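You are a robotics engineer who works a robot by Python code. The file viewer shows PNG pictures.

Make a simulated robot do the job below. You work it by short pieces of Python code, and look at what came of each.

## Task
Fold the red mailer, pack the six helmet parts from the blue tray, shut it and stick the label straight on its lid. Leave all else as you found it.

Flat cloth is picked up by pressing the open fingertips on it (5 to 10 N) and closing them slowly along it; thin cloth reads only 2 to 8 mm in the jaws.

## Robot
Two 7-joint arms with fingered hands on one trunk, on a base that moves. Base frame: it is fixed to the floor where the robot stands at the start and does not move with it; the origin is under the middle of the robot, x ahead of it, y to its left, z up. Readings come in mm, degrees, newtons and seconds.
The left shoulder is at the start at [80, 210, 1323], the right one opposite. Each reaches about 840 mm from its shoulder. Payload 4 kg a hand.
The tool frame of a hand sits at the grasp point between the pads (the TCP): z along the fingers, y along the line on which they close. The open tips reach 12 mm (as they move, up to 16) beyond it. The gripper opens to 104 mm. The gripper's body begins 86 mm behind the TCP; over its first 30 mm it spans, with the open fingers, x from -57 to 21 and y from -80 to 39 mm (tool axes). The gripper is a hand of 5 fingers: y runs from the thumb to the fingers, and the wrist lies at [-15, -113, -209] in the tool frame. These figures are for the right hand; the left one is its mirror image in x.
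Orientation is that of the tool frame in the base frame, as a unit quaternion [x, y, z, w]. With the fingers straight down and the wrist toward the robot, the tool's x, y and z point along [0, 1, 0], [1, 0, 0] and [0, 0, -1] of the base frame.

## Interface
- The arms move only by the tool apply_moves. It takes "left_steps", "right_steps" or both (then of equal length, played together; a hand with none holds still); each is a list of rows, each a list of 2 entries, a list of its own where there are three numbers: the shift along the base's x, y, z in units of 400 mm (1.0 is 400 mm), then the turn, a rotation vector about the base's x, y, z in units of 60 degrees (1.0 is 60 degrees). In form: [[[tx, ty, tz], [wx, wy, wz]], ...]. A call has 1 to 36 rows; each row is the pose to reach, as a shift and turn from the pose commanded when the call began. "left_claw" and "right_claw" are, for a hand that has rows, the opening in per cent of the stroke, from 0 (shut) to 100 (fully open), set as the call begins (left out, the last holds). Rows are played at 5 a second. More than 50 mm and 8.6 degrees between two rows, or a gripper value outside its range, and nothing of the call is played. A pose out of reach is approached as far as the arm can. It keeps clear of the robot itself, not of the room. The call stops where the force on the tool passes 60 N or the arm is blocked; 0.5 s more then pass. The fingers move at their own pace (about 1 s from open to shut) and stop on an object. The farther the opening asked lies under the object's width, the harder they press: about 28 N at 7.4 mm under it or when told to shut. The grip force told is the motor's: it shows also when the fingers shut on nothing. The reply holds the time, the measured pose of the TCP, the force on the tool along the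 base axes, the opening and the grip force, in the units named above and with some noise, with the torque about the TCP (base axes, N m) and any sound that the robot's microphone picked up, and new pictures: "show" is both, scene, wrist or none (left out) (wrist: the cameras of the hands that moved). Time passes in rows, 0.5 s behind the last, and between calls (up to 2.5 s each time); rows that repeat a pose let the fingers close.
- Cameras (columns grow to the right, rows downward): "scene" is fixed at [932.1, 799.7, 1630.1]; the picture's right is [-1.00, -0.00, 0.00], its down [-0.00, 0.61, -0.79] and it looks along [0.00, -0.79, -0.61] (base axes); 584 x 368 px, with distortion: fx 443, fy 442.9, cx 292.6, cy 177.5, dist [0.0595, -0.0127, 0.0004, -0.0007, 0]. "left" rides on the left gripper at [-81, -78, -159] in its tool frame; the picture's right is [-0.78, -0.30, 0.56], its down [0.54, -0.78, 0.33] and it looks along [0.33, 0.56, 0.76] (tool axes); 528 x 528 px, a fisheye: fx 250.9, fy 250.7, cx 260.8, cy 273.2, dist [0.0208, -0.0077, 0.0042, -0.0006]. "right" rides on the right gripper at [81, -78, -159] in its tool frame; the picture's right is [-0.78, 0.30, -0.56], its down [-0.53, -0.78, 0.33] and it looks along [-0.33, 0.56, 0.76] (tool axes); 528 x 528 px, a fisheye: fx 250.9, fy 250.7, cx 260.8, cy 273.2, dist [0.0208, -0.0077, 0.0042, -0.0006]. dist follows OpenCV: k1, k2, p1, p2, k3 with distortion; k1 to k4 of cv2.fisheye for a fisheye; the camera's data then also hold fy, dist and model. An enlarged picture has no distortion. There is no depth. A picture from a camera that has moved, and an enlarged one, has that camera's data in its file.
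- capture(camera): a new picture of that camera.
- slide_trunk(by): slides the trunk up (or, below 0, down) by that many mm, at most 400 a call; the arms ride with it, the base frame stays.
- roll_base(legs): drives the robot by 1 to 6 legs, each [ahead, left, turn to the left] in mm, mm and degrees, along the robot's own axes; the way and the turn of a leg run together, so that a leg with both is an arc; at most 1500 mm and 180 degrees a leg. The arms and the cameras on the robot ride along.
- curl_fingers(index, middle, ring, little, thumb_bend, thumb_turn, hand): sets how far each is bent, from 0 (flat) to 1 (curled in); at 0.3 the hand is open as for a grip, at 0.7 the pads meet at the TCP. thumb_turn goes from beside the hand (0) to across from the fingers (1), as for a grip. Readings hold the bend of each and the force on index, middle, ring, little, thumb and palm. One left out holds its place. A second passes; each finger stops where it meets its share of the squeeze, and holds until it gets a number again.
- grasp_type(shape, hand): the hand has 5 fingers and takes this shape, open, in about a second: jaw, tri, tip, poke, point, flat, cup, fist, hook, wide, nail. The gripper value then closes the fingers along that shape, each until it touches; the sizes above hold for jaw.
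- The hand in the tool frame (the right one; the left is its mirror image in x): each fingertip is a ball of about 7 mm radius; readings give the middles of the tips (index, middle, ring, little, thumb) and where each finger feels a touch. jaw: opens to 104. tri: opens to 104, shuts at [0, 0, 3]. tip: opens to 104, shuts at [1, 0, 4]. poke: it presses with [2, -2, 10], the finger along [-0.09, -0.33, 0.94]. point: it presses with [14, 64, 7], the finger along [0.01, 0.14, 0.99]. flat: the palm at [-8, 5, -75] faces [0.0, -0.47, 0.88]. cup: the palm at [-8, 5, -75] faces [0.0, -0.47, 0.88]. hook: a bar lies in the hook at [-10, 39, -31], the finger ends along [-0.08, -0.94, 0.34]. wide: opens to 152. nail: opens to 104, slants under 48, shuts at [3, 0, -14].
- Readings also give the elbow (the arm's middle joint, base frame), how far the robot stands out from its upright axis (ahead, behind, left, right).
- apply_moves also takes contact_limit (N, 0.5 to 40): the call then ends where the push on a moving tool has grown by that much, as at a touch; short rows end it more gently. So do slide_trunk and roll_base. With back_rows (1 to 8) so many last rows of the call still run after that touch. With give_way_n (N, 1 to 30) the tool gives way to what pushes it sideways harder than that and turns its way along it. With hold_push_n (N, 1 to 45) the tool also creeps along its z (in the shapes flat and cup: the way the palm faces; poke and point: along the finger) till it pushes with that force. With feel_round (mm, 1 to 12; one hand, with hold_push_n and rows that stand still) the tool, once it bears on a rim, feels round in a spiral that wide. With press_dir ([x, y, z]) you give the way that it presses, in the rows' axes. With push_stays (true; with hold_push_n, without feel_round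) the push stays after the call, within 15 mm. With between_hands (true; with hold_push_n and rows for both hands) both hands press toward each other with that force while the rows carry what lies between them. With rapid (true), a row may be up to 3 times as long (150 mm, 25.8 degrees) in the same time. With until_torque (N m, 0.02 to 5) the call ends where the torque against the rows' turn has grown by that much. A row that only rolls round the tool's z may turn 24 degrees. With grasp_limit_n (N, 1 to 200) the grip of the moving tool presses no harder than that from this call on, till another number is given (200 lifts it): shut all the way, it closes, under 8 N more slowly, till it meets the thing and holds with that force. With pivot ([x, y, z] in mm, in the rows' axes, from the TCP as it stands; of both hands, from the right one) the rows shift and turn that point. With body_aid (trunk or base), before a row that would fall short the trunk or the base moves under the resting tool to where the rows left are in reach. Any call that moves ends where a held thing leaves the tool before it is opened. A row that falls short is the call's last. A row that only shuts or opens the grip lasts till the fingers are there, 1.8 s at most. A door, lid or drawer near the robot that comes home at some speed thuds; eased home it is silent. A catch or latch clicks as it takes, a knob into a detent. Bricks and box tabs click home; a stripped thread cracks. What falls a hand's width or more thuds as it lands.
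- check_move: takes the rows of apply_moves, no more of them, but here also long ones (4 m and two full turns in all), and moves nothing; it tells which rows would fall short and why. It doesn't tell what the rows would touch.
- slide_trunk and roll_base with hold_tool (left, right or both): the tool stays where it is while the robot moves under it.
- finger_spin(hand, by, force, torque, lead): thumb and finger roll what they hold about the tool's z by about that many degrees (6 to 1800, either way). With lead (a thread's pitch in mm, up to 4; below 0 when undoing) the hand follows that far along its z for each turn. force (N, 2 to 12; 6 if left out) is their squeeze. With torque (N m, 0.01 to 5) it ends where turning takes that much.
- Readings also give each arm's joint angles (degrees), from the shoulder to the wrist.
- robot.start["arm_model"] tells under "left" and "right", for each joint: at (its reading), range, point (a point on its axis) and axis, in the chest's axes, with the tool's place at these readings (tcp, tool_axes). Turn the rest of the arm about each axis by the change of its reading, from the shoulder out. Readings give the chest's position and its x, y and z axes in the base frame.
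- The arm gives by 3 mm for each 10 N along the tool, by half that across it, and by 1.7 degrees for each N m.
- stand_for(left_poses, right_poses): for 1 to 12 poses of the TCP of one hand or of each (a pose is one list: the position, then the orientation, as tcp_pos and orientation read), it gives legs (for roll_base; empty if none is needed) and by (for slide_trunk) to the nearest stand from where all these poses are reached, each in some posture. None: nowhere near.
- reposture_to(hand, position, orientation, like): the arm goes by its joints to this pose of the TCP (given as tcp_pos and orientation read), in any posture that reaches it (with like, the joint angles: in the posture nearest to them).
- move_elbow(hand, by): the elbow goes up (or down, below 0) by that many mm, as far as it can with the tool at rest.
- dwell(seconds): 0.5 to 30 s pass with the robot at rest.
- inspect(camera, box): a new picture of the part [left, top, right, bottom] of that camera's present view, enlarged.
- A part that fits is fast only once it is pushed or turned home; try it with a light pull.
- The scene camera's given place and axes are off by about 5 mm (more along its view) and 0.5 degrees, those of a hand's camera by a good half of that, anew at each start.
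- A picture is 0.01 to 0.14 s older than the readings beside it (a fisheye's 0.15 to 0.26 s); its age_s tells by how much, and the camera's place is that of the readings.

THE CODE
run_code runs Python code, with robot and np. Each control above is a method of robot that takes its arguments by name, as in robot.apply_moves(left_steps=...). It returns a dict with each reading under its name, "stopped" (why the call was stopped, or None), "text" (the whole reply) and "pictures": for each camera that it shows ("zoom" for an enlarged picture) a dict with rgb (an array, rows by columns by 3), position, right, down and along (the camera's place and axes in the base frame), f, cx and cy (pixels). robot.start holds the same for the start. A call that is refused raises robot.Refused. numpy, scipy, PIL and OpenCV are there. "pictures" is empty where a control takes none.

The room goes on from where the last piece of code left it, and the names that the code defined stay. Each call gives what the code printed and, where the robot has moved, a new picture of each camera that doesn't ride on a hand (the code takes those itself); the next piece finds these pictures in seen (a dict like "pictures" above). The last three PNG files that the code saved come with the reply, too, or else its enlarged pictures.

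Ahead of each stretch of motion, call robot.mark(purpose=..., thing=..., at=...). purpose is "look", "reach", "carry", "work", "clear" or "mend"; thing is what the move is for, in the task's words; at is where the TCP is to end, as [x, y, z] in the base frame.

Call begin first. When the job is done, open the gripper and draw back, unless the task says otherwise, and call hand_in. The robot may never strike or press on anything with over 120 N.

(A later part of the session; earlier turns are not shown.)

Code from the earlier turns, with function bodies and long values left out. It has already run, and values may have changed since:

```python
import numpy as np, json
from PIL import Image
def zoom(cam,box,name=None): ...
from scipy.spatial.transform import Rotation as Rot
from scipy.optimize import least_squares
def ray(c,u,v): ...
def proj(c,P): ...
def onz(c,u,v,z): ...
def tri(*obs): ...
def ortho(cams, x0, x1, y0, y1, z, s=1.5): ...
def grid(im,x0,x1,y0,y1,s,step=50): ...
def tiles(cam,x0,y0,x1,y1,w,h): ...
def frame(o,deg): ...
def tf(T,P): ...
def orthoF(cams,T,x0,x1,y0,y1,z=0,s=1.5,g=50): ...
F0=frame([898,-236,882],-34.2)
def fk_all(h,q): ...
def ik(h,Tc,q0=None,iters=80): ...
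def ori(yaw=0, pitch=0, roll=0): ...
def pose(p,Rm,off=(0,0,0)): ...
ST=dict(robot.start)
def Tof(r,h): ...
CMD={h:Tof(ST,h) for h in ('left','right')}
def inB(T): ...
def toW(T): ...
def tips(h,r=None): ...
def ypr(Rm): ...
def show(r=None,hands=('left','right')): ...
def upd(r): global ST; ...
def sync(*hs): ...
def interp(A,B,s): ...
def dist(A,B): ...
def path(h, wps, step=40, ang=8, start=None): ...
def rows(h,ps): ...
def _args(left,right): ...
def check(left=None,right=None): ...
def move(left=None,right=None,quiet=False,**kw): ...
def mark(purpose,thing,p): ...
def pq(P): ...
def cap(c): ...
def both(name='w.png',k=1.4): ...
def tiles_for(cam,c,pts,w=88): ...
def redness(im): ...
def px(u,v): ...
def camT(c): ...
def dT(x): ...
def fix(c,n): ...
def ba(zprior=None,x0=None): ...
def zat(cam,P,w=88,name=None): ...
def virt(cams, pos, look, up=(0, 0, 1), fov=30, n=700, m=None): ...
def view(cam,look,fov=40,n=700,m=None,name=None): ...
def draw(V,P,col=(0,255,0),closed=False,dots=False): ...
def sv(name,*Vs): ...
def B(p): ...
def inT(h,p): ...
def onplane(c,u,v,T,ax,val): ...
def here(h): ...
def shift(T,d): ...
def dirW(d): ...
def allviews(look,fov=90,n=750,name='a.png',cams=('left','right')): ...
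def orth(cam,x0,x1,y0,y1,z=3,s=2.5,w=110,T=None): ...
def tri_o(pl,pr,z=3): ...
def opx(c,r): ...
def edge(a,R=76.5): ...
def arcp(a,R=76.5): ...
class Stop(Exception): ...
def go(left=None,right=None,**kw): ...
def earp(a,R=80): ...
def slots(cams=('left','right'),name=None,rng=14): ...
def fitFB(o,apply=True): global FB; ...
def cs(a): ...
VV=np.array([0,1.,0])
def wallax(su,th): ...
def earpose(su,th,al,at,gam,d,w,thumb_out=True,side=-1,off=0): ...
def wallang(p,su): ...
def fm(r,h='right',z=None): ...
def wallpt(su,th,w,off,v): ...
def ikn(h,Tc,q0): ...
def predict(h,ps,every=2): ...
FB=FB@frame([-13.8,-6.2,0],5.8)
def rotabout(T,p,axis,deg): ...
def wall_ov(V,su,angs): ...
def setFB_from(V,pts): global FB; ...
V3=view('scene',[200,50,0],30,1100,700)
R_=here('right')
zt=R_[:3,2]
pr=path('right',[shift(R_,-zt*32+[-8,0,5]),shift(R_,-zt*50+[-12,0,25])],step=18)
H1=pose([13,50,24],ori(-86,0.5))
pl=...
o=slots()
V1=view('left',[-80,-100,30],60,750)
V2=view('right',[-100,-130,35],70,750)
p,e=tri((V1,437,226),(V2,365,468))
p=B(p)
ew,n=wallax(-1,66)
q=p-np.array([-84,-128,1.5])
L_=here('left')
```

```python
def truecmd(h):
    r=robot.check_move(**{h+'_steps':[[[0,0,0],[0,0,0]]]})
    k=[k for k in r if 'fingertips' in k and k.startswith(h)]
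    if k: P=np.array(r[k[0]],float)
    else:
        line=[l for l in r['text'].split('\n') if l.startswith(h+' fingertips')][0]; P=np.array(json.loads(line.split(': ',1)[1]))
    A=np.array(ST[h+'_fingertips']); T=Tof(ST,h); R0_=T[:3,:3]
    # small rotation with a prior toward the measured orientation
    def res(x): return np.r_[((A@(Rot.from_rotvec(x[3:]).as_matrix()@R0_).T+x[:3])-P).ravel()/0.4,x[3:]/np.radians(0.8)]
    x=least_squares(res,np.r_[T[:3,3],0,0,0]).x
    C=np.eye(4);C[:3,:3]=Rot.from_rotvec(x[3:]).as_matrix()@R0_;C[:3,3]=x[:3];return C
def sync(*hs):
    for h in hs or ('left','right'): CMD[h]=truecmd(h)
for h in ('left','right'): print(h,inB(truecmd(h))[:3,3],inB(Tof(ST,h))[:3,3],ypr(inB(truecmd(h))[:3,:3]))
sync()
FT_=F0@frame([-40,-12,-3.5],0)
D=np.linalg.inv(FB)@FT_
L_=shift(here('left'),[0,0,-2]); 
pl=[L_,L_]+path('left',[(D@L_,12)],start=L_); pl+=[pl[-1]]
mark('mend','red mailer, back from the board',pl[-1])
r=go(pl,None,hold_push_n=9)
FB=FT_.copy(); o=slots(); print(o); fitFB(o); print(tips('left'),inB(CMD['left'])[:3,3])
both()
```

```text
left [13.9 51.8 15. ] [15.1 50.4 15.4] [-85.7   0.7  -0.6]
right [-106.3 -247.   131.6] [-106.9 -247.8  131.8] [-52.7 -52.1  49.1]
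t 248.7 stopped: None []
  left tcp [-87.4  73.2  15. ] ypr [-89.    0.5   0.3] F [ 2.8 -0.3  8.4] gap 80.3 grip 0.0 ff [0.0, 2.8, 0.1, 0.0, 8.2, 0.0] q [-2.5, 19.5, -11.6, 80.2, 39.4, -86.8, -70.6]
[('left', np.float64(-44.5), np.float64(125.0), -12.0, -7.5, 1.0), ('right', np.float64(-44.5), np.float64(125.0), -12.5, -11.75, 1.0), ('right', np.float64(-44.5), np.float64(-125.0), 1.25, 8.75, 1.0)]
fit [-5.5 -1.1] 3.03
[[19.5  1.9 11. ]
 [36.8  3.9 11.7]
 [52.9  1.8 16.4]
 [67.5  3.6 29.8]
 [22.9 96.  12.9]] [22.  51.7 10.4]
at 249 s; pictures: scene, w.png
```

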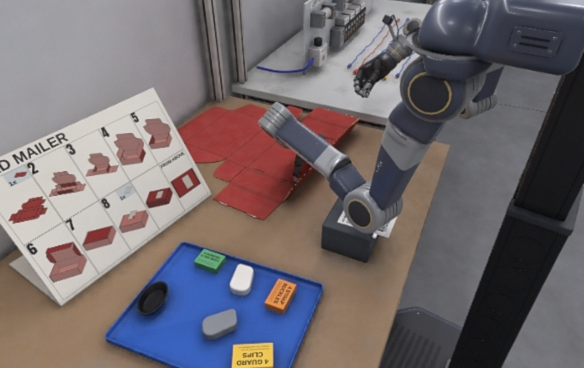

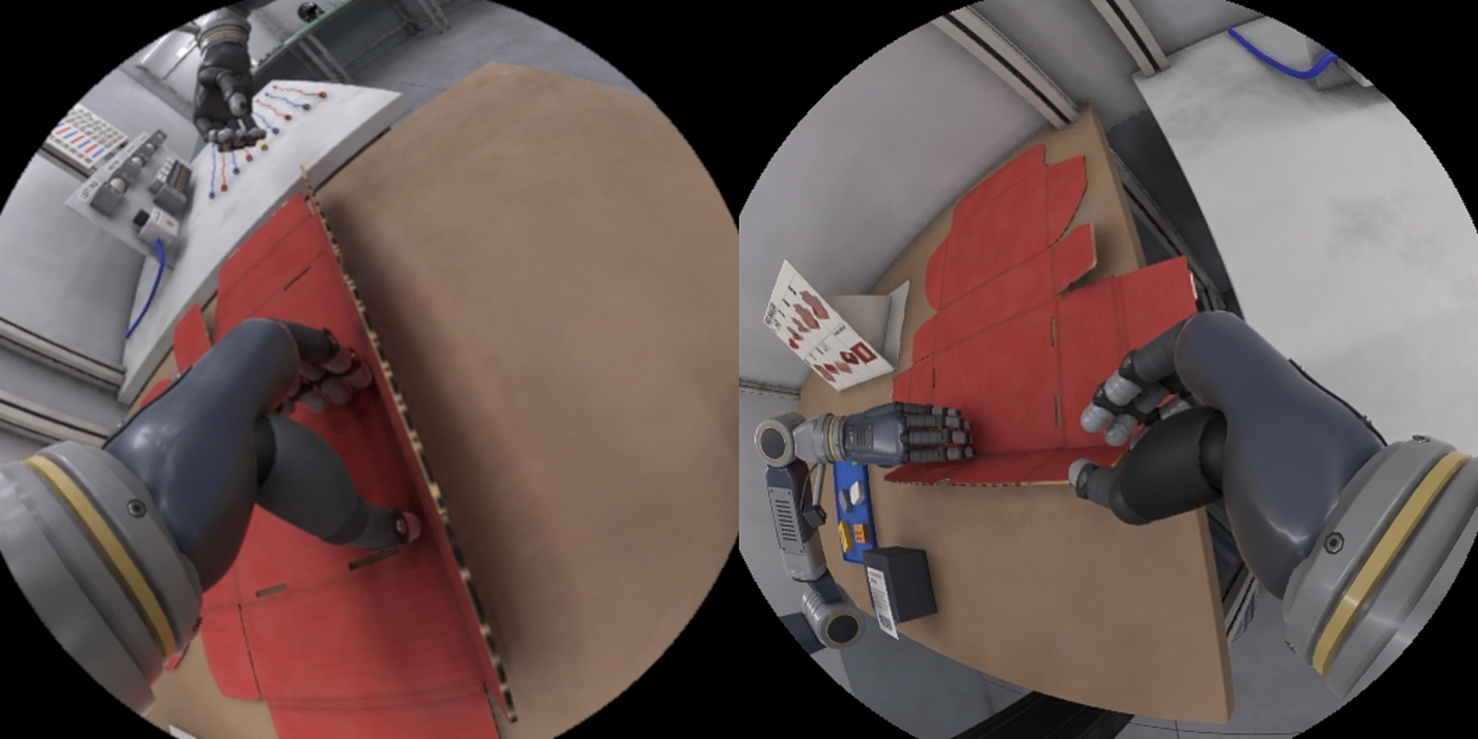

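```python
FB=FB@frame([5.5,1.1,0],-3.03)@frame([85,-18,0],3)
o=slots(rng=22); print(o); fitFB(o); o=slots(); print(o); fitFB(o)
def inF0(): return (np.linalg.inv(F0)@FB)[:3,3],round(np.degrees(np.arctan2(FB[1,0],FB[0,0]))+34.2,1)
print(inF0()); print(tips('left'),inB(CMD['left'])[:3,3])
Image.fromarray(orth('right',-200,330,-340,340,s=1.3,w=150)).save('a.png')
```

```text
[('left', np.float64(44.5), np.float64(125.0), 9.25, 1.25, 0.97), ('left', np.float64(-44.5), np.float64(-125.0), 11.5, 1.25, 0.85), ('right', np.float64(44.5), np.float64(125.0), 8.0, 3.0, 0.88), ('right', np.float64(44.5), np.float64(-125.0), 8.75, 4.0, 0.98), ('right', np.float64(-44.5), np.float64(-125.0), 8.75, 3.25, 0.97)]
fit [9.1 2.5] 0.25
[('left', np.float64(44.5), np.float64(125.0), 0.75, -1.5, 0.97), ('left', np.float64(-44.5), np.float64(-125.0), 1.75, -1.0, 0.86), ('right', np.float64(44.5), np.float64(125.0), -0.75, 0.0, 0.88), ('right', np.float64(44.5), np.float64(-125.0), -0.75, 1.25, 0.98), ('right', np.float64(-44.5), np.float64(-125.0), -1.0, 1.0, 0.97)]
fit [ 0. -0.] -0.01
(array([ 53.9, -26.8,  -3.5]), np.float64(3.2))
[[-79.   21.1  11. ]
 [-61.7  23.1  11.7]
 [-45.6  20.9  16.4]
 [-31.   22.6  29.8]
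 [-75.3 115.2  12.9]] [-76.3  70.9  10.4]
at 249 s; pictures: a.png
```

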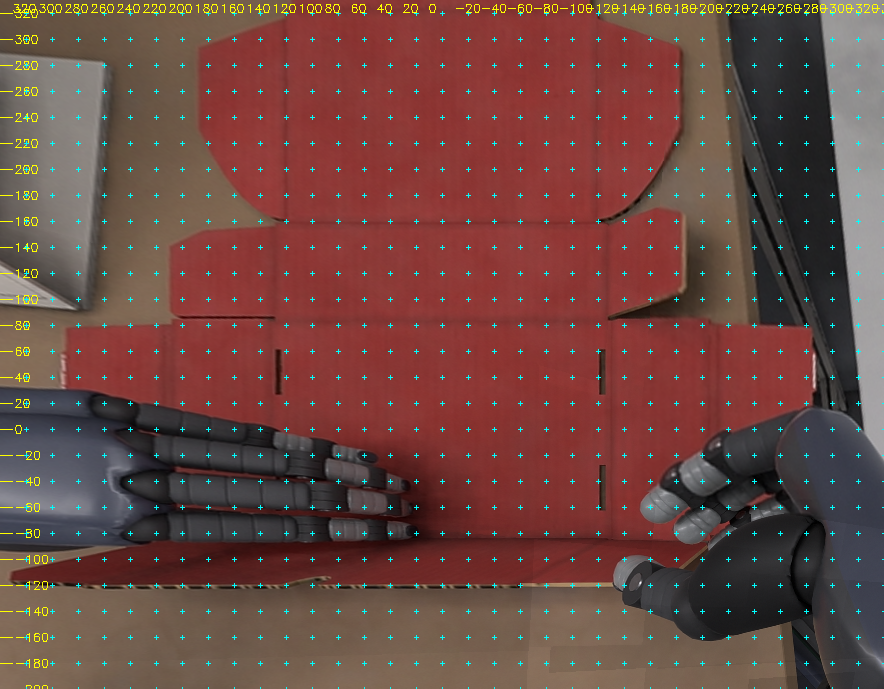

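```python
FT_=F0@frame([-40,-14,-3.5],0); D=np.linalg.inv(FB)@FT_
A=pose([-73,3,20.5],ori(-92,0.3)); A2=pose([-79,3,20.5],ori(-92,0.3))
H1=pose([14,50,24],ori(-86,0.5))
pl=path('left',[pose([-73,66,22],ori(-89,0.3)),A,(A2,6),(D@A2,14),(D@pose([-70,6,28],ori(-91,0.3)),12),D@H1],step=30)
TR0=np.array([-0.3,-59.1,2.3]); Rr=ori(12,6)
pr=path('right',[shift(here('right'),[-60,10,20]),pose([-230,-150,110],ori(5,0,25),TR0),D@pose([-150,-80,75],Rr,TR0)],step=30,ang=6)
print(len(pl),len(pr)); r=check(pl,pr)
if 'every row' in r['text']:
    r=go(pl,pr,right_claw=100)
    FB=FT_.copy(); o=slots(rng=22); print(o); fitFB(o); print(inF0(),tips('left'),tips('right')[4])
    both()
```

```text
18 17
every row is in reach
left fingertips at the last pose, as now bent (base frame): [[868.0, -230.0, 899.0], [883.0, -237.0, 899.0], [896.0, -247.0, 903.0], [909.0, -254.0, 917.0], [920.0, -151.0, 900.0]]
right fingertips at the last pose, as now bent (base frame): [[758.0, -228.0, 960.0], [752.0, -245.0, 960.0], [746.0, -259.0, 963.0], [742.0, -275.0, 975.0], [728.0, -223.0, 957.0]]
t 255.6 stopped: None []
  left tcp [-76.3  64.8  23.3] ypr [-88.8  -0.1   0.2] F [-0.7  0.6 -0.1] gap 81.0 grip 0.1 ff [0.0, 0.0, 0.0, 0.0, 0.0, 0.0] q [-3.2, 19.6, -11.8, 81.9, 38.8, -87.6, -68.6]
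  right tcp [-190.9  -43.8   84.6] ypr [9.6 6.  0.6] F [0.5 0.4 0.3] gap 101.4 grip 0.0 ff [0.0, 0.1, 0.0, 0.0, 0.0, 0.1] q [83.3, 40.4, -140.0, 130.5, -11.1, -72.1, 59.3]
[('left', np.float64(44.5), np.float64(125.0), 9.5, -11.75, 0.85), ('left', np.float64(-44.5), np.float64(125.0), 9.5, -5.25, 0.84), ('left', np.float64(44.5), np.float64(-125.0), -8.25, -10.5, 0.82), ('left', np.float64(-44.5), np.float64(-125.0), -8.25, -4.0, 0.81), ('right', np.float64(-44.5), np.float64(125.0), 9.75, -5.75, 0.84), ('right', np.float64(44.5), np.float64(-125.0), -7.75, -9.75, 0.63)]
fit [ 0.8 -7.8] -3.97
(array([-39.3, -21.8,  -3.5]), np.float64(-4.0)) [[ 10.5   8.3  18.8]
 [ 26.4  10.3  19.1]
 [ 43.7  12.4  24.2]
 [ 58.   15.8  37.6]
 [  2.5 103.7  20.2]] [-146.9  -83.2   76.3]
at 256 s; pictures: scene, w.png
```

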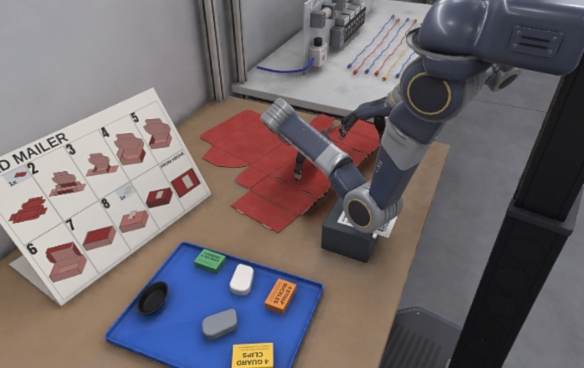

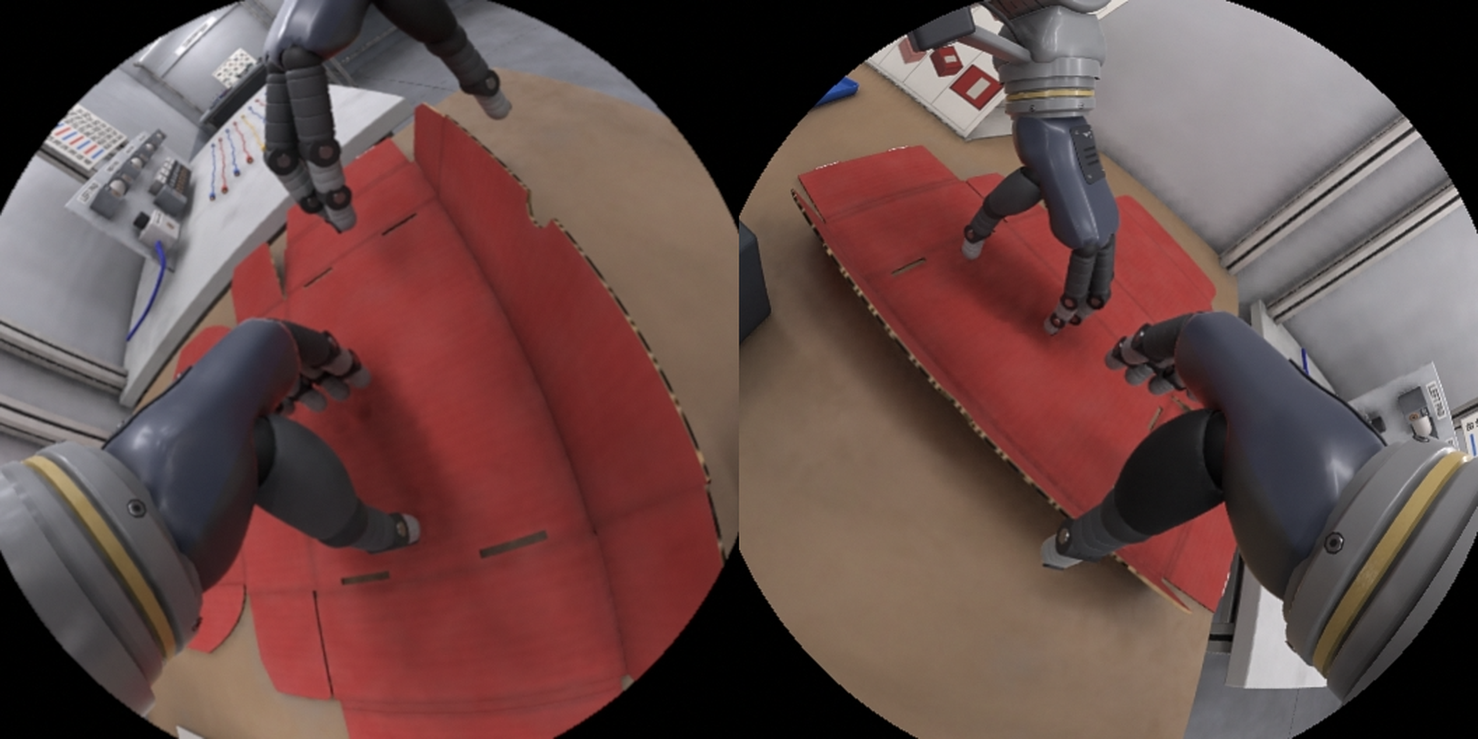

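```python
o=slots(); fitFB(o); print('right elbow',B(ST['right_elbow']))
H=pose([14,52,13],ori(-84,-0.3))
mark('work','hold the base of the red mailer down',H)
r=go([shift(H,[0,0,5]),shift(H,[0,0,1]),shift(H,[0,0,-1]),shift(H,[0,0,-2]),shift(H,[0,0,-2])],None,hold_push_n=20,push_stays=True); print(tips('left'))
Rr=ori(14,6)
pr=path('right',[pose(wallpt(-1,62,57,14,-75),Rr,TR0)]+[pose(wallpt(-1,t,57,8,-75),Rr,TR0) for t in (72,85,100,115,130,145,158)],step=22)
r=check(None,pr); predict('right',pr,3)
if 'every row' in r['text']:
    mark('work','front wall of the red mailer',pr[-1])
    r=go(None,pr); print(tips('right')[4],r.get('right_touch')); show(hands=['left'])
    o=slots(); print(o); fitFB(o)
    V1=view('left',[-40,-40,20],80,750); V2=view('right',[-40,-40,25],80,750)
    for V in (V1,V2): wall_ov(V,-1,(140,150,160)); draw(V,[[-84,-128,0],[-84,128,0]])
    sv('a.png',V1,V2)
```

```text
fit [-0.  0.] -0.04
right elbow [-297.9 -407.5  227.1]
t 257.1 stopped: None []
  left tcp [13.6 49.7 15.4] ypr [-83.6   0.5   0.6] F [-3.4  1.1 21.9] gap 79.1 grip 0.2 ff [0.0, 16.3, 0.0, 0.1, 5.3, 0.0] q [-4.1, 21.2, -12.3, 77.7, 39.8, -85.8, -71.1]
[[13.1  0.9 12.2]
 [29.   5.6 12.8]
 [46.4  4.7 17. ]
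 [60.6  7.7 30.5]
 [ 8.5 98.5 12.4]]
every row is in reach
right fingertips at the last pose, as now bent (base frame): [[889.0, -310.0, 921.0], [883.0, -327.0, 919.0], [877.0, -342.0, 923.0], [866.0, -355.0, 942.0], [780.0, -270.0, 909.0]]
2 [  80.   35. -131.  121.   -9.  -69.   55.] elbow [-298. -379.  208.] wrist [-180. -108.  258.] 0.0
5 [  74.   31. -118.  116.   -2.  -68.   47.] elbow [-289. -359.  196.] wrist [-137. -108.  261.] 0.0
8 [  69.   30. -111.  107.   -1.  -62.   44.] elbow [-280. -347.  190.] wrist [-104. -108.  235.] 0.0
!! off right 8.1 1.7
t 259.4 stopped: None []
  right tcp [ 19.2 -57.8  45.6] ypr [15.1  4.9  0.8] F [-4.  -0.7 15.4] gap 101.4 grip 0.1 ff [0.1, 0.0, 0.0, 0.0, 14.0, 0.0] q [67.4, 32.1, -109.8, 108.8, 2.8, -63.5, 44.5]
[-44.9 -74.5  40.3] [None, None, None, None, [-1.6, -63.0, 3.6]]
t 259.4 stopped: None []
  left tcp [14.9 49.5 15.4] ypr [-83.2   0.4   1.1] F [-0.6  3.1 17.8] gap 81.1 grip 0.0 ff [0.0, 14.7, 0.0, 0.0, 4.4, 0.0] q [-4.0, 21.1, -12.3, 77.9, 39.6, -85.3, -71.2]
[('left', np.float64(44.5), np.float64(125.0), 2.25, -3.5, 0.93), ('left', np.float64(44.5), np.float64(-125.0), 8.75, -4.5, 0.77)]
fit [ 5.5 -5.1] 1.45
at 259 s; pictures: scene, a.png
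```

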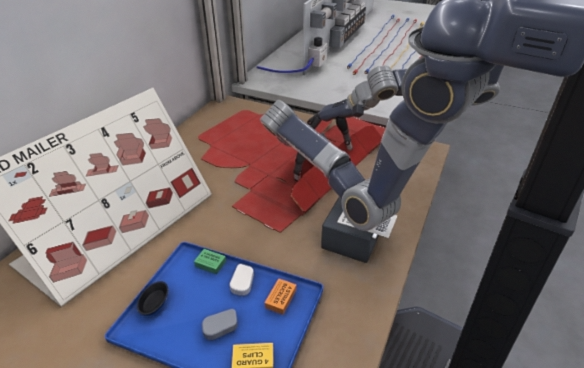

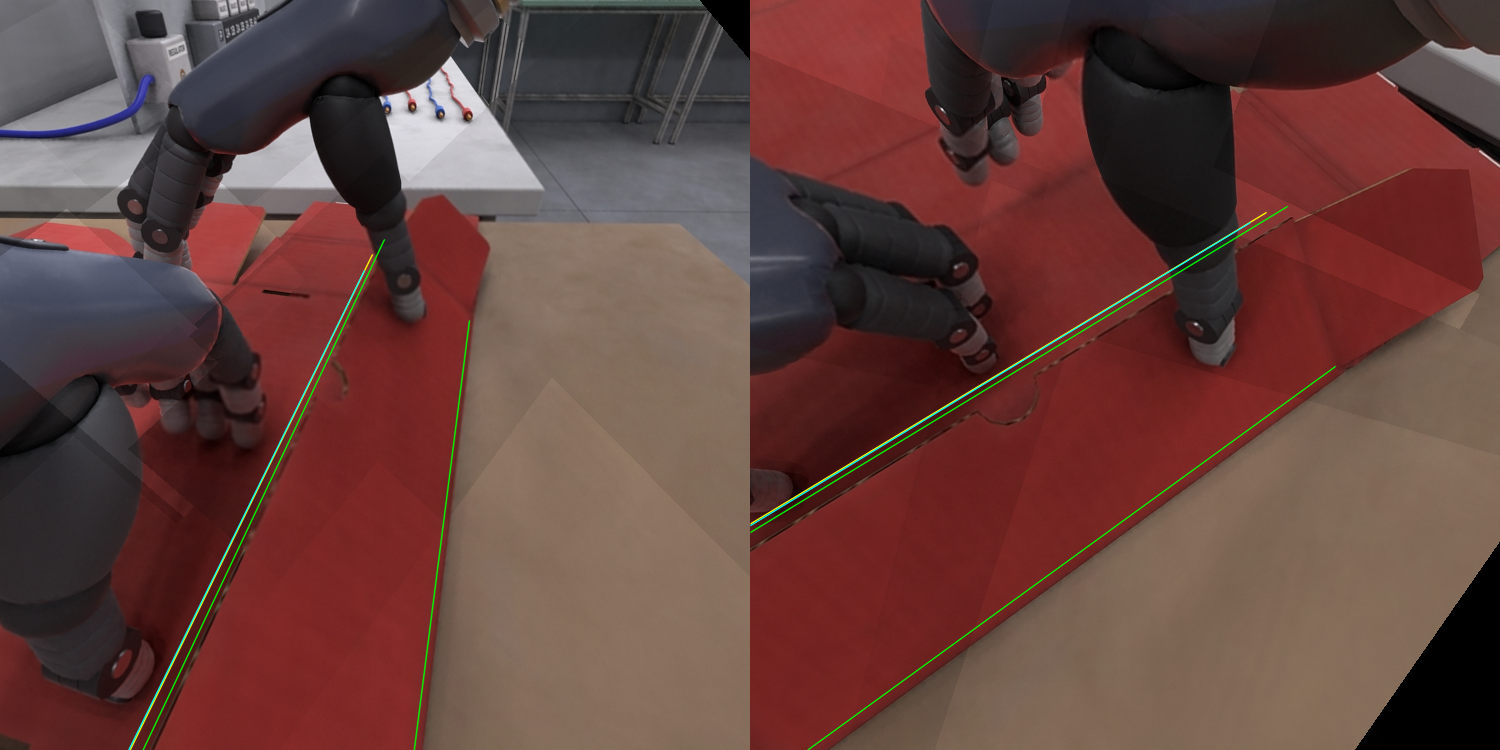

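```python
FBs=FB.copy()
for nm,a,b in (('notchR',(333,357),(288,372)),('notchL',(303,418),(227,412)),('wall R corner',(376,247),(542,218)),('ear chamfer start',(424,198),(662,169)),('ear chamfer end',(445,195),(719,169)),('ear bottom tip',(489,243),(732,278)),('crease R end',(474,322),(590,368))):
    p,e=tri((V1,*a),(V2,*b)); p=B(p); print(nm,p,e,wallang(p,-1))
V3=view('right',[-60,-170,20],40,750); V4=view('scene',[-60,160,20],9,750); wall_ov(V4,-1,(130,140,150)); sv('a.png',V3,V4)
```

```text
notchR [-30.3 -10.8  53.1] [1.4, 1.4] 136.1869255539922
notchL [-25.   13.9  40.5] [1.9, 1.9] 146.49530185776686
wall R corner [ -22.3 -136.8   38.8] [3.8, 3.8] 148.88502136928636
ear chamfer start [ -44.1 -169.6   61.2] [0.7, 0.7] 123.78029317437918
ear chamfer end [ -55.1 -196.7   54.4] [0.2, 0.2] 118.64362805942939
ear bottom tip [ -91.2 -196.6   22.3] [0.4, 0.4] 70.98214044548881
crease R end [ -86.9 -131.    -3.3] [0.9, 0.9] -58.84418879233215
at 259 s; pictures: a.png
```

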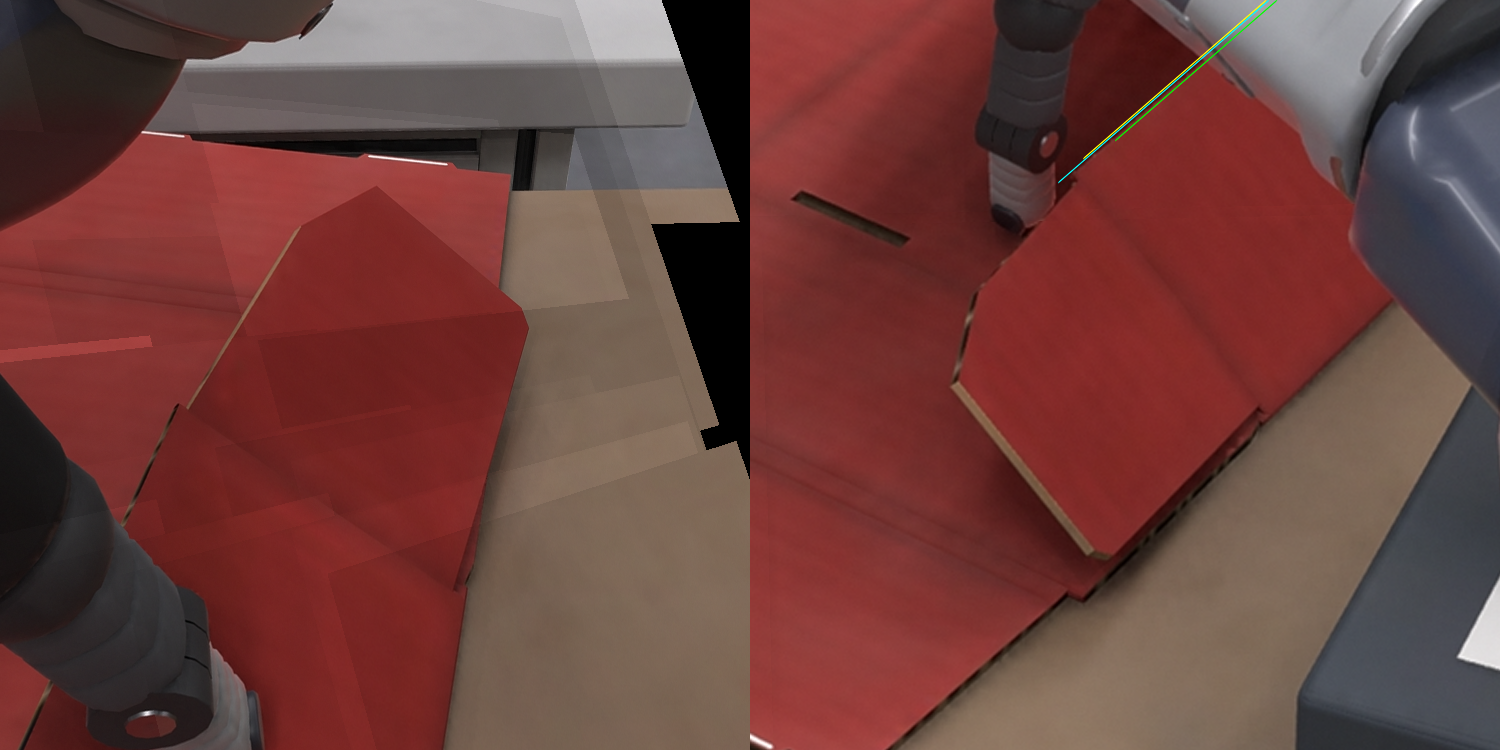

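```python
pr=path('right',[pose(wallpt(-1,t,57,8,-75),Rr,TR0) for t in (135,118,100,82)]+[pose(wallpt(-1,68,62,18,-80),Rr,TR0),pose([-135,-100,90],Rr,TR0)],step=25)
mark('clear','front wall of the red mailer',pr[-1])
r=go(None,pr); show(hands=['left'])
o=slots(); print(o); fitFB(o)
V1=view('left',[-70,-60,30],80,750); V2=view('right',[-70,-40,35],80,750)
for V in (V1,V2): wall_ov(V,-1,(70,80,90)); draw(V,[[-84,-128,0],[-84,128,0]])
sv('a.png',V1,V2)
```

```text
t 262.0 stopped: None []
  right tcp [-78.7 -86.7 100.5] ypr [14.9  5.9  0.9] F [-0.4 -0.3  0.4] gap 95.8 grip 0.1 ff [0.0, 0.0, 0.0, 0.1, 0.0, 0.0] q [86.1, 44.9, -132.6, 132.3, -1.5, -68.9, 53.7]
t 262.0 stopped: None []
  left tcp [12.4 53.2 16.5] ypr [-84.6   0.5   1.1] F [-0.5  0.7 19.4] gap 80.5 grip 0.1 ff [0.0, 15.9, 0.1, 0.0, 3.4, 0.0] q [-4.0, 20.9, -12.2, 78.2, 39.6, -85.2, -71.0]
[('left', np.float64(44.5), np.float64(125.0), 1.25, 1.0, 0.97), ('left', np.float64(-44.5), np.float64(125.0), 0.0, 1.5, 0.97), ('left', np.float64(44.5), np.float64(-125.0), 1.25, -1.25, 0.89), ('left', np.float64(-44.5), np.float64(-125.0), -0.75, -0.5, 0.87), ('right', np.float64(-44.5), np.float64(125.0), -1.75, 1.75, 0.95), ('right', np.float64(44.5), np.float64(-125.0), -2.25, 2.5, 0.98), ('right', np.float64(-44.5), np.float64(-125.0), -2.75, 3.0, 0.97)]
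fit [-0.6  1.1] -0.24
at 278 s; pictures: scene, a.png
```

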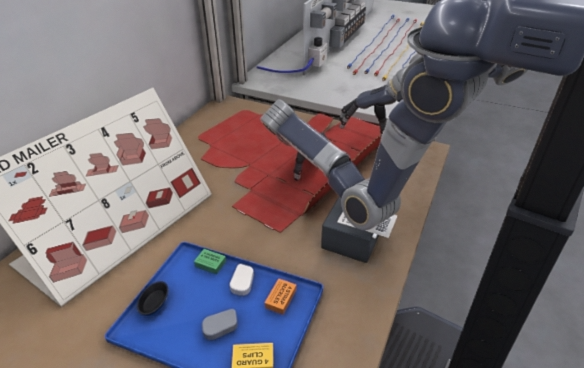

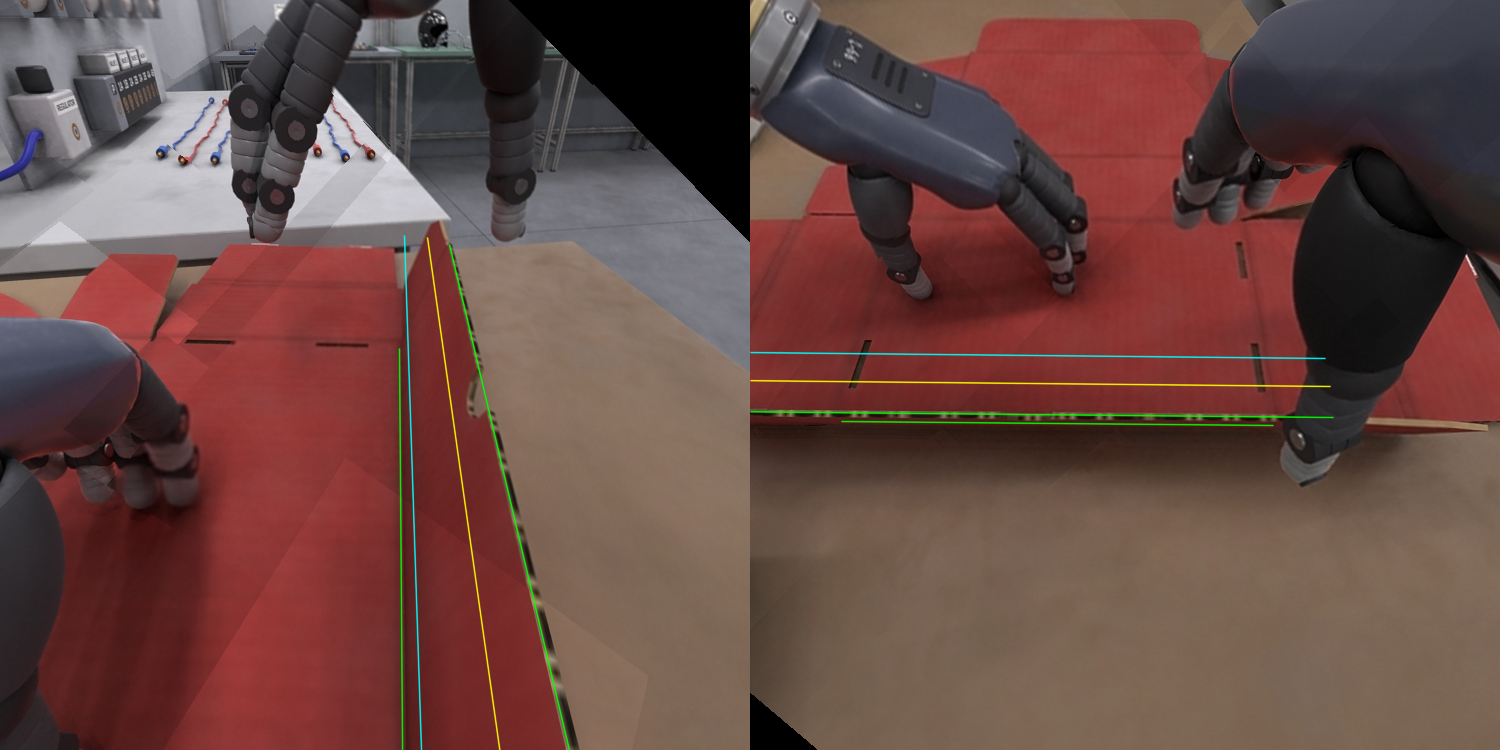

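```python
def earpt(su,th,al,d,w,off,side=-1):
    ew,n=wallax(su,th); c,s=cs(al); ed=side*VV*c+n*s; ne=-side*VV*s+n*c
    return np.array([84.*su,128*side,1.5])+w*ew+d*ed-off*ne
Rr=ori(10,6)
seq=[(72,0),(75,25),(76,50),(74,75),(70,100),(66,120),(62,135),(60,146)]
pr=path('right',[pose([-140,-165,75],Rr,TR0),pose(earpt(-1,70,-12,55,44,18),Rr,TR0)]+[pose(earpt(-1,t,a,55,42,9),Rr,TR0) for t,a in seq],step=28)
for P in pr: print(tf(P,TR0),end=' ')
r=check(None,pr)
if 'every row' in r['text']:
    mark('work','right front ear of the red mailer',pr[-1])
    r=go(None,pr); print(tips('right')[4],r.get('right_touch'))
    V1=view('left',[-70,-90,35],50,750); V2=view('right',[-70,-90,35],70,750); sv('a.png',V1,V2)
```

```text
[-136.  -122.8   85. ] [-138.  -143.9   80. ] [-140. -165.   75.] [-133.2 -171.5   54. ] [-126.3 -178.1   32.9] [-105.5 -183.    38.7] [ -80.3 -181.7   46. ] [ -58.9 -170.2   51. ] [ -46.7 -150.9   55.9] [ -46.  -127.3   60. ] [ -53.5 -108.3   61.1] [-63.8 -95.5  59.8] [-71.9 -87.4  57. ] every row is in reach
right fingertips at the last pose, as now bent (base frame): [[852.0, -310.0, 947.0], [845.0, -327.0, 946.0], [838.0, -341.0, 950.0], [827.0, -354.0, 969.0], [744.0, -265.0, 936.0]]
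!! off right 4.7 1.2
t 283.6 stopped: None []
  right tcp [ -9.9 -75.7  66.5] ypr [11.   6.   0.7] F [ 0.2 -0.2 -0.4] gap 92.1 grip 0.1 ff [0.0, 0.1, 0.0, 0.0, 0.6, 0.1] q [65.1, 49.1, -119.9, 117.4, 2.6, -66.4, 66.4]
[-65.9 -86.5  58. ] [None, None, None, None, [3.1, -65.1, 7.7]]
at 298 s; pictures: scene, a.png
```

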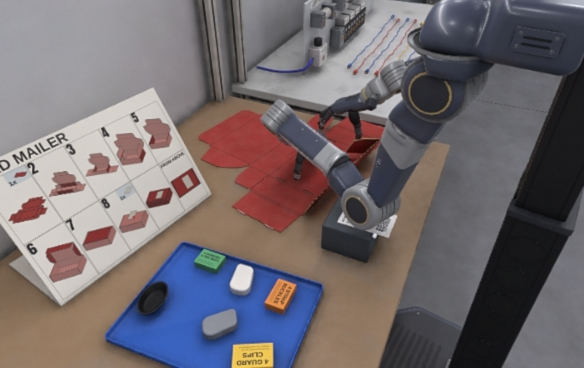

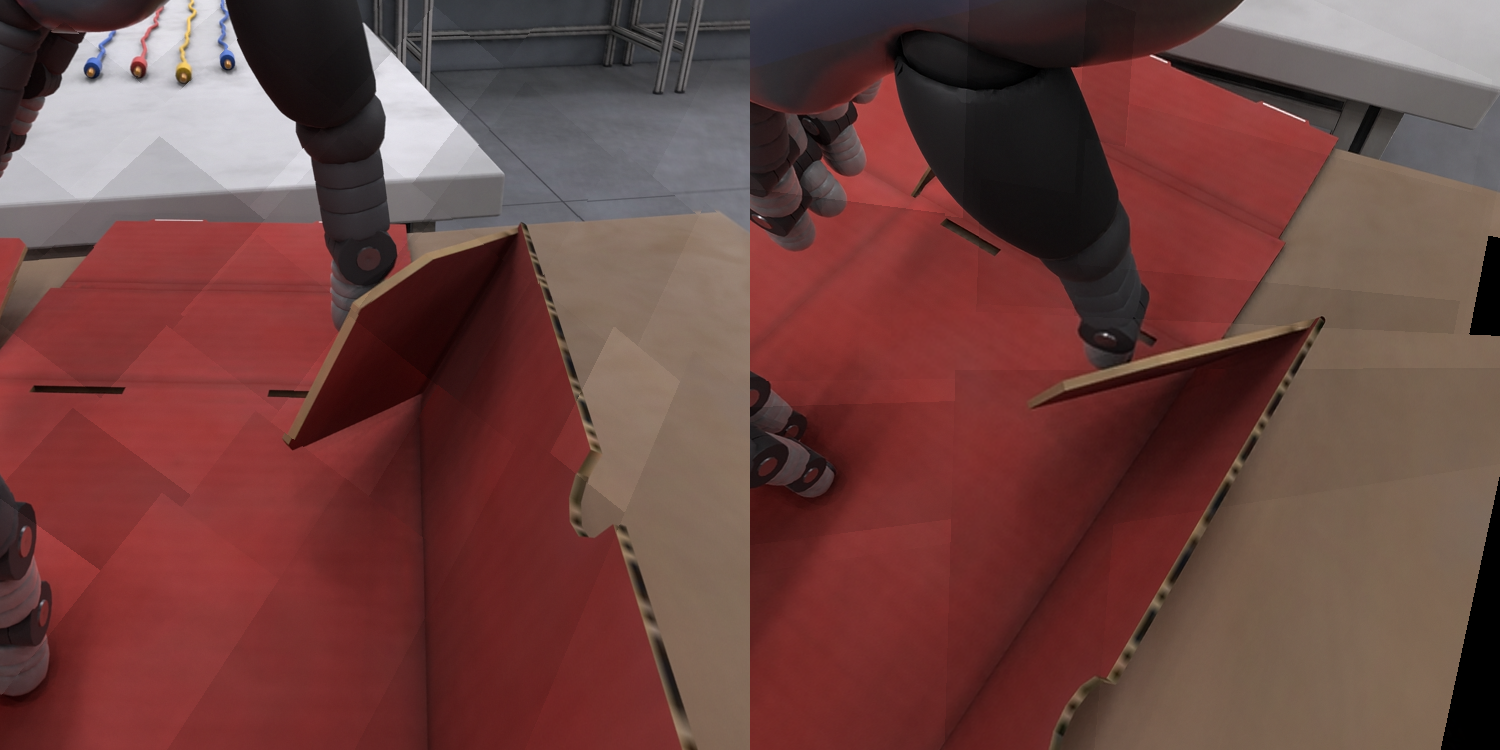

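```python
def earang(p,su,th,side=-1):
    ew,n=wallax(su,th); q=p-np.array([84*su,128*side,1.5]); return 'w %.1f d %.1f alpha %.1f'%(q@ew,np.hypot(q@n,q[1]),np.degrees(np.arctan2(q@n,side*q[1])))
o=slots(); fitFB(o)
p,e=tri((V1,522,226),(V2,572,319)); p=B(p); th=wallang(p,-1); print(p,e,th)
for a,b in (((430,257),(315,384)),((358,303),(281,405))):
    p,e=tri((V1,*a),(V2,*b)); p=B(p); print(p,e,earang(p,-1,th))
```

```text
fit [-1.2  0.7] 0.16
[-116.9 -126.1   69.9] [1.2, 1.2] 64.30505694464412
[-78.7 -56.2  93.4] [5.1, 5.1] w 80.6 d 84.5 alpha 148.2
[-65.9 -51.8  81. ] [0.5, 0.5] w 63.7 d 91.6 alpha 146.3
at 302 s; pictures: 2685_zoom.png, 2686_zoom.png, 2687_zoom.png
```

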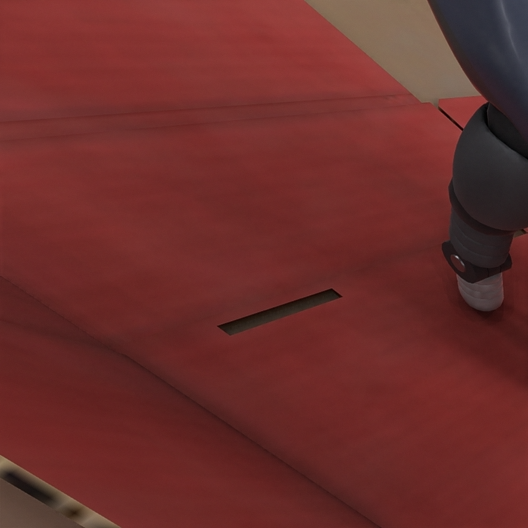

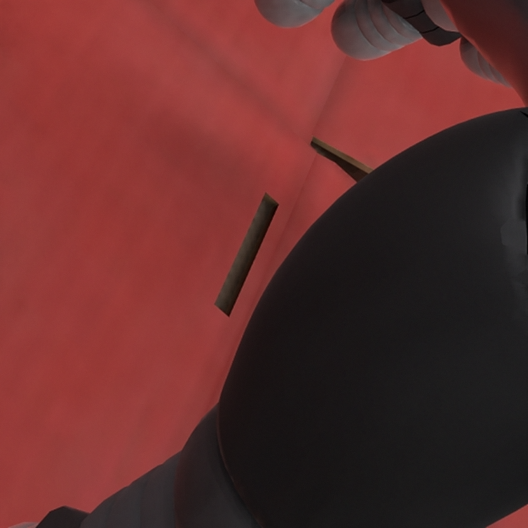

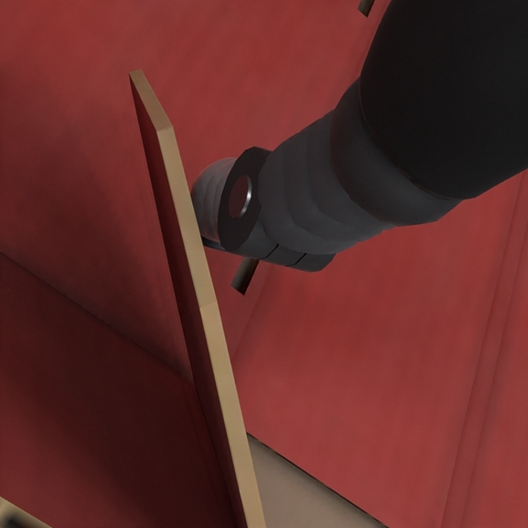

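```python
for a,b in (((358,303),(315,384)),((288,440),(281,405))):
    p,e=tri((V1,*a),(V2,*b)); p=B(p); print(p,e,earang(p,-1,th))
R_=here('right')
r=go(None,[shift(R_,[-5,3,-2]),shift(R_,[-10,6,-5]),shift(R_,[-10,6,-5])]); print(tips('right')[4],r.get('right_touch'))
def look2(P,f1,f2,name='a.png'):
    global V1,V2
    V1=view('left',P,f1,750); V2=view('right',P,f2,750); sv(name,V1,V2)
look2([-70,-90,35],50,70)
```

```text
[-66.2 -63.9  74. ] [0.6, 0.6] w 57.6 d 79.8 alpha 143.5
[-45.3 -63.9  29. ] [0.5, 0.5] w 8.0 d 79.3 alpha 143.9
t 305.0 stopped: None []
  right tcp [-21.8 -69.5  61.7] ypr [10.9  6.   0.7] F [ 0.1 -0.   0.5] gap 91.1 grip 0.0 ff [0.2, 0.0, 0.0, 0.0, 0.6, 0.0] q [65.5, 47.6, -122.3, 118.0, -0.3, -67.4, 67.8]
[-75.4 -78.1  53.5] [None, None, None, None, [5.5, -60.5, 8.8]]
at 320 s; pictures: scene, a.png
```

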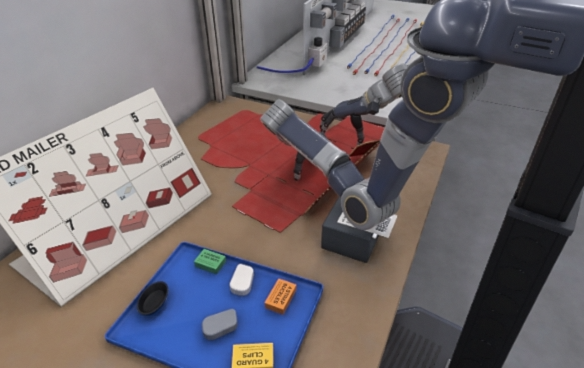

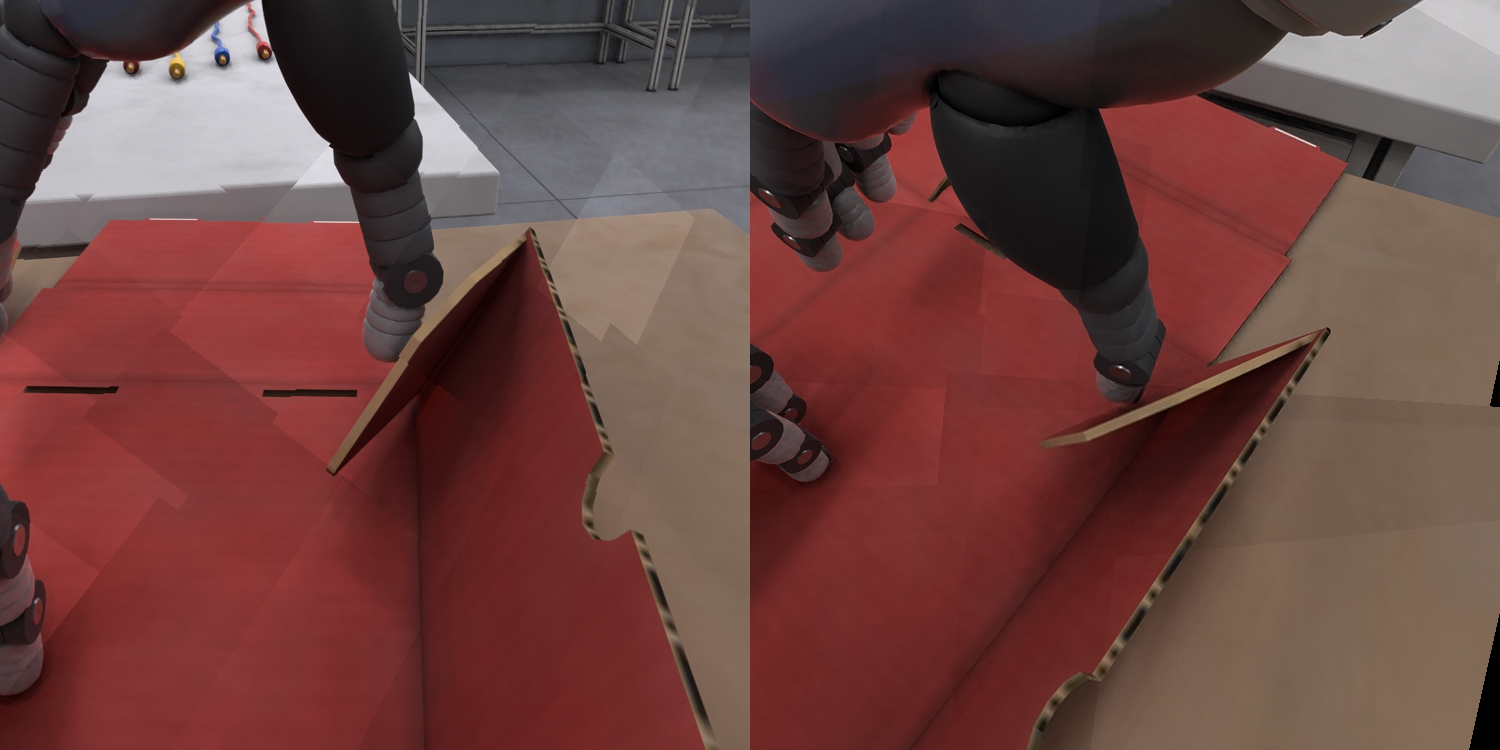

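```python
pr=path('right',[pose(earpt(-1,60,163,55,43,9),Rr,TR0),pose(earpt(-1,58,174,55,43,9),Rr,TR0)],step=12); print([tf(P,TR0) for P in pr])
r=go(None,pr+[pr[-1]]); print(tips('right')[4],r.get('right_touch'))
look2([-70,-90,35],50,70,'b.png')
pr=path('right',[pose(earpt(-1,t,a,55,43,9),Rr,TR0) for t,a in ((62,150),(66,125),(69,100),(70,80))]+[pose([-42,-165,72],Rr,TR0),pose([-30,-175,105],Rr,TR0)],step=28)
mark('clear','right front ear of the red mailer',pr[-1])
r=go(None,pr)
look2([-60,-130,40],50,70)
```

```text
[array([-84.1, -78. ,  51.1]), array([-89.2, -76.1,  48.4]), array([-94.3, -74.2,  45.8])]
t 323.0 stopped: None []
  right tcp [-36.3 -63.6  54.4] ypr [10.9  6.   0.7] F [ 0.5 -0.5  0.3] gap 90.1 grip 0.0 ff [0.0, 0.0, 0.0, 0.1, 0.7, 0.1] q [66.2, 45.8, -125.9, 118.5, -4.0, -68.6, 69.8]
[-90.  -71.8  47.4] [None, None, None, None, [5.7, -61.0, 8.5]]
t 340.2 stopped: None []
  right tcp [  27.9 -164.5  113.9] ypr [10.9  6.   0.7] F [-0.2 -0.5  0.1] gap 95.9 grip 0.1 ff [0.1, 0.0, 0.1, 0.0, 0.0, 0.0] q [74.3, 68.2, -113.0, 118.8, 24.3, -53.5, 58.3]
at 356 s; pictures: scene, b.png, a.png
```

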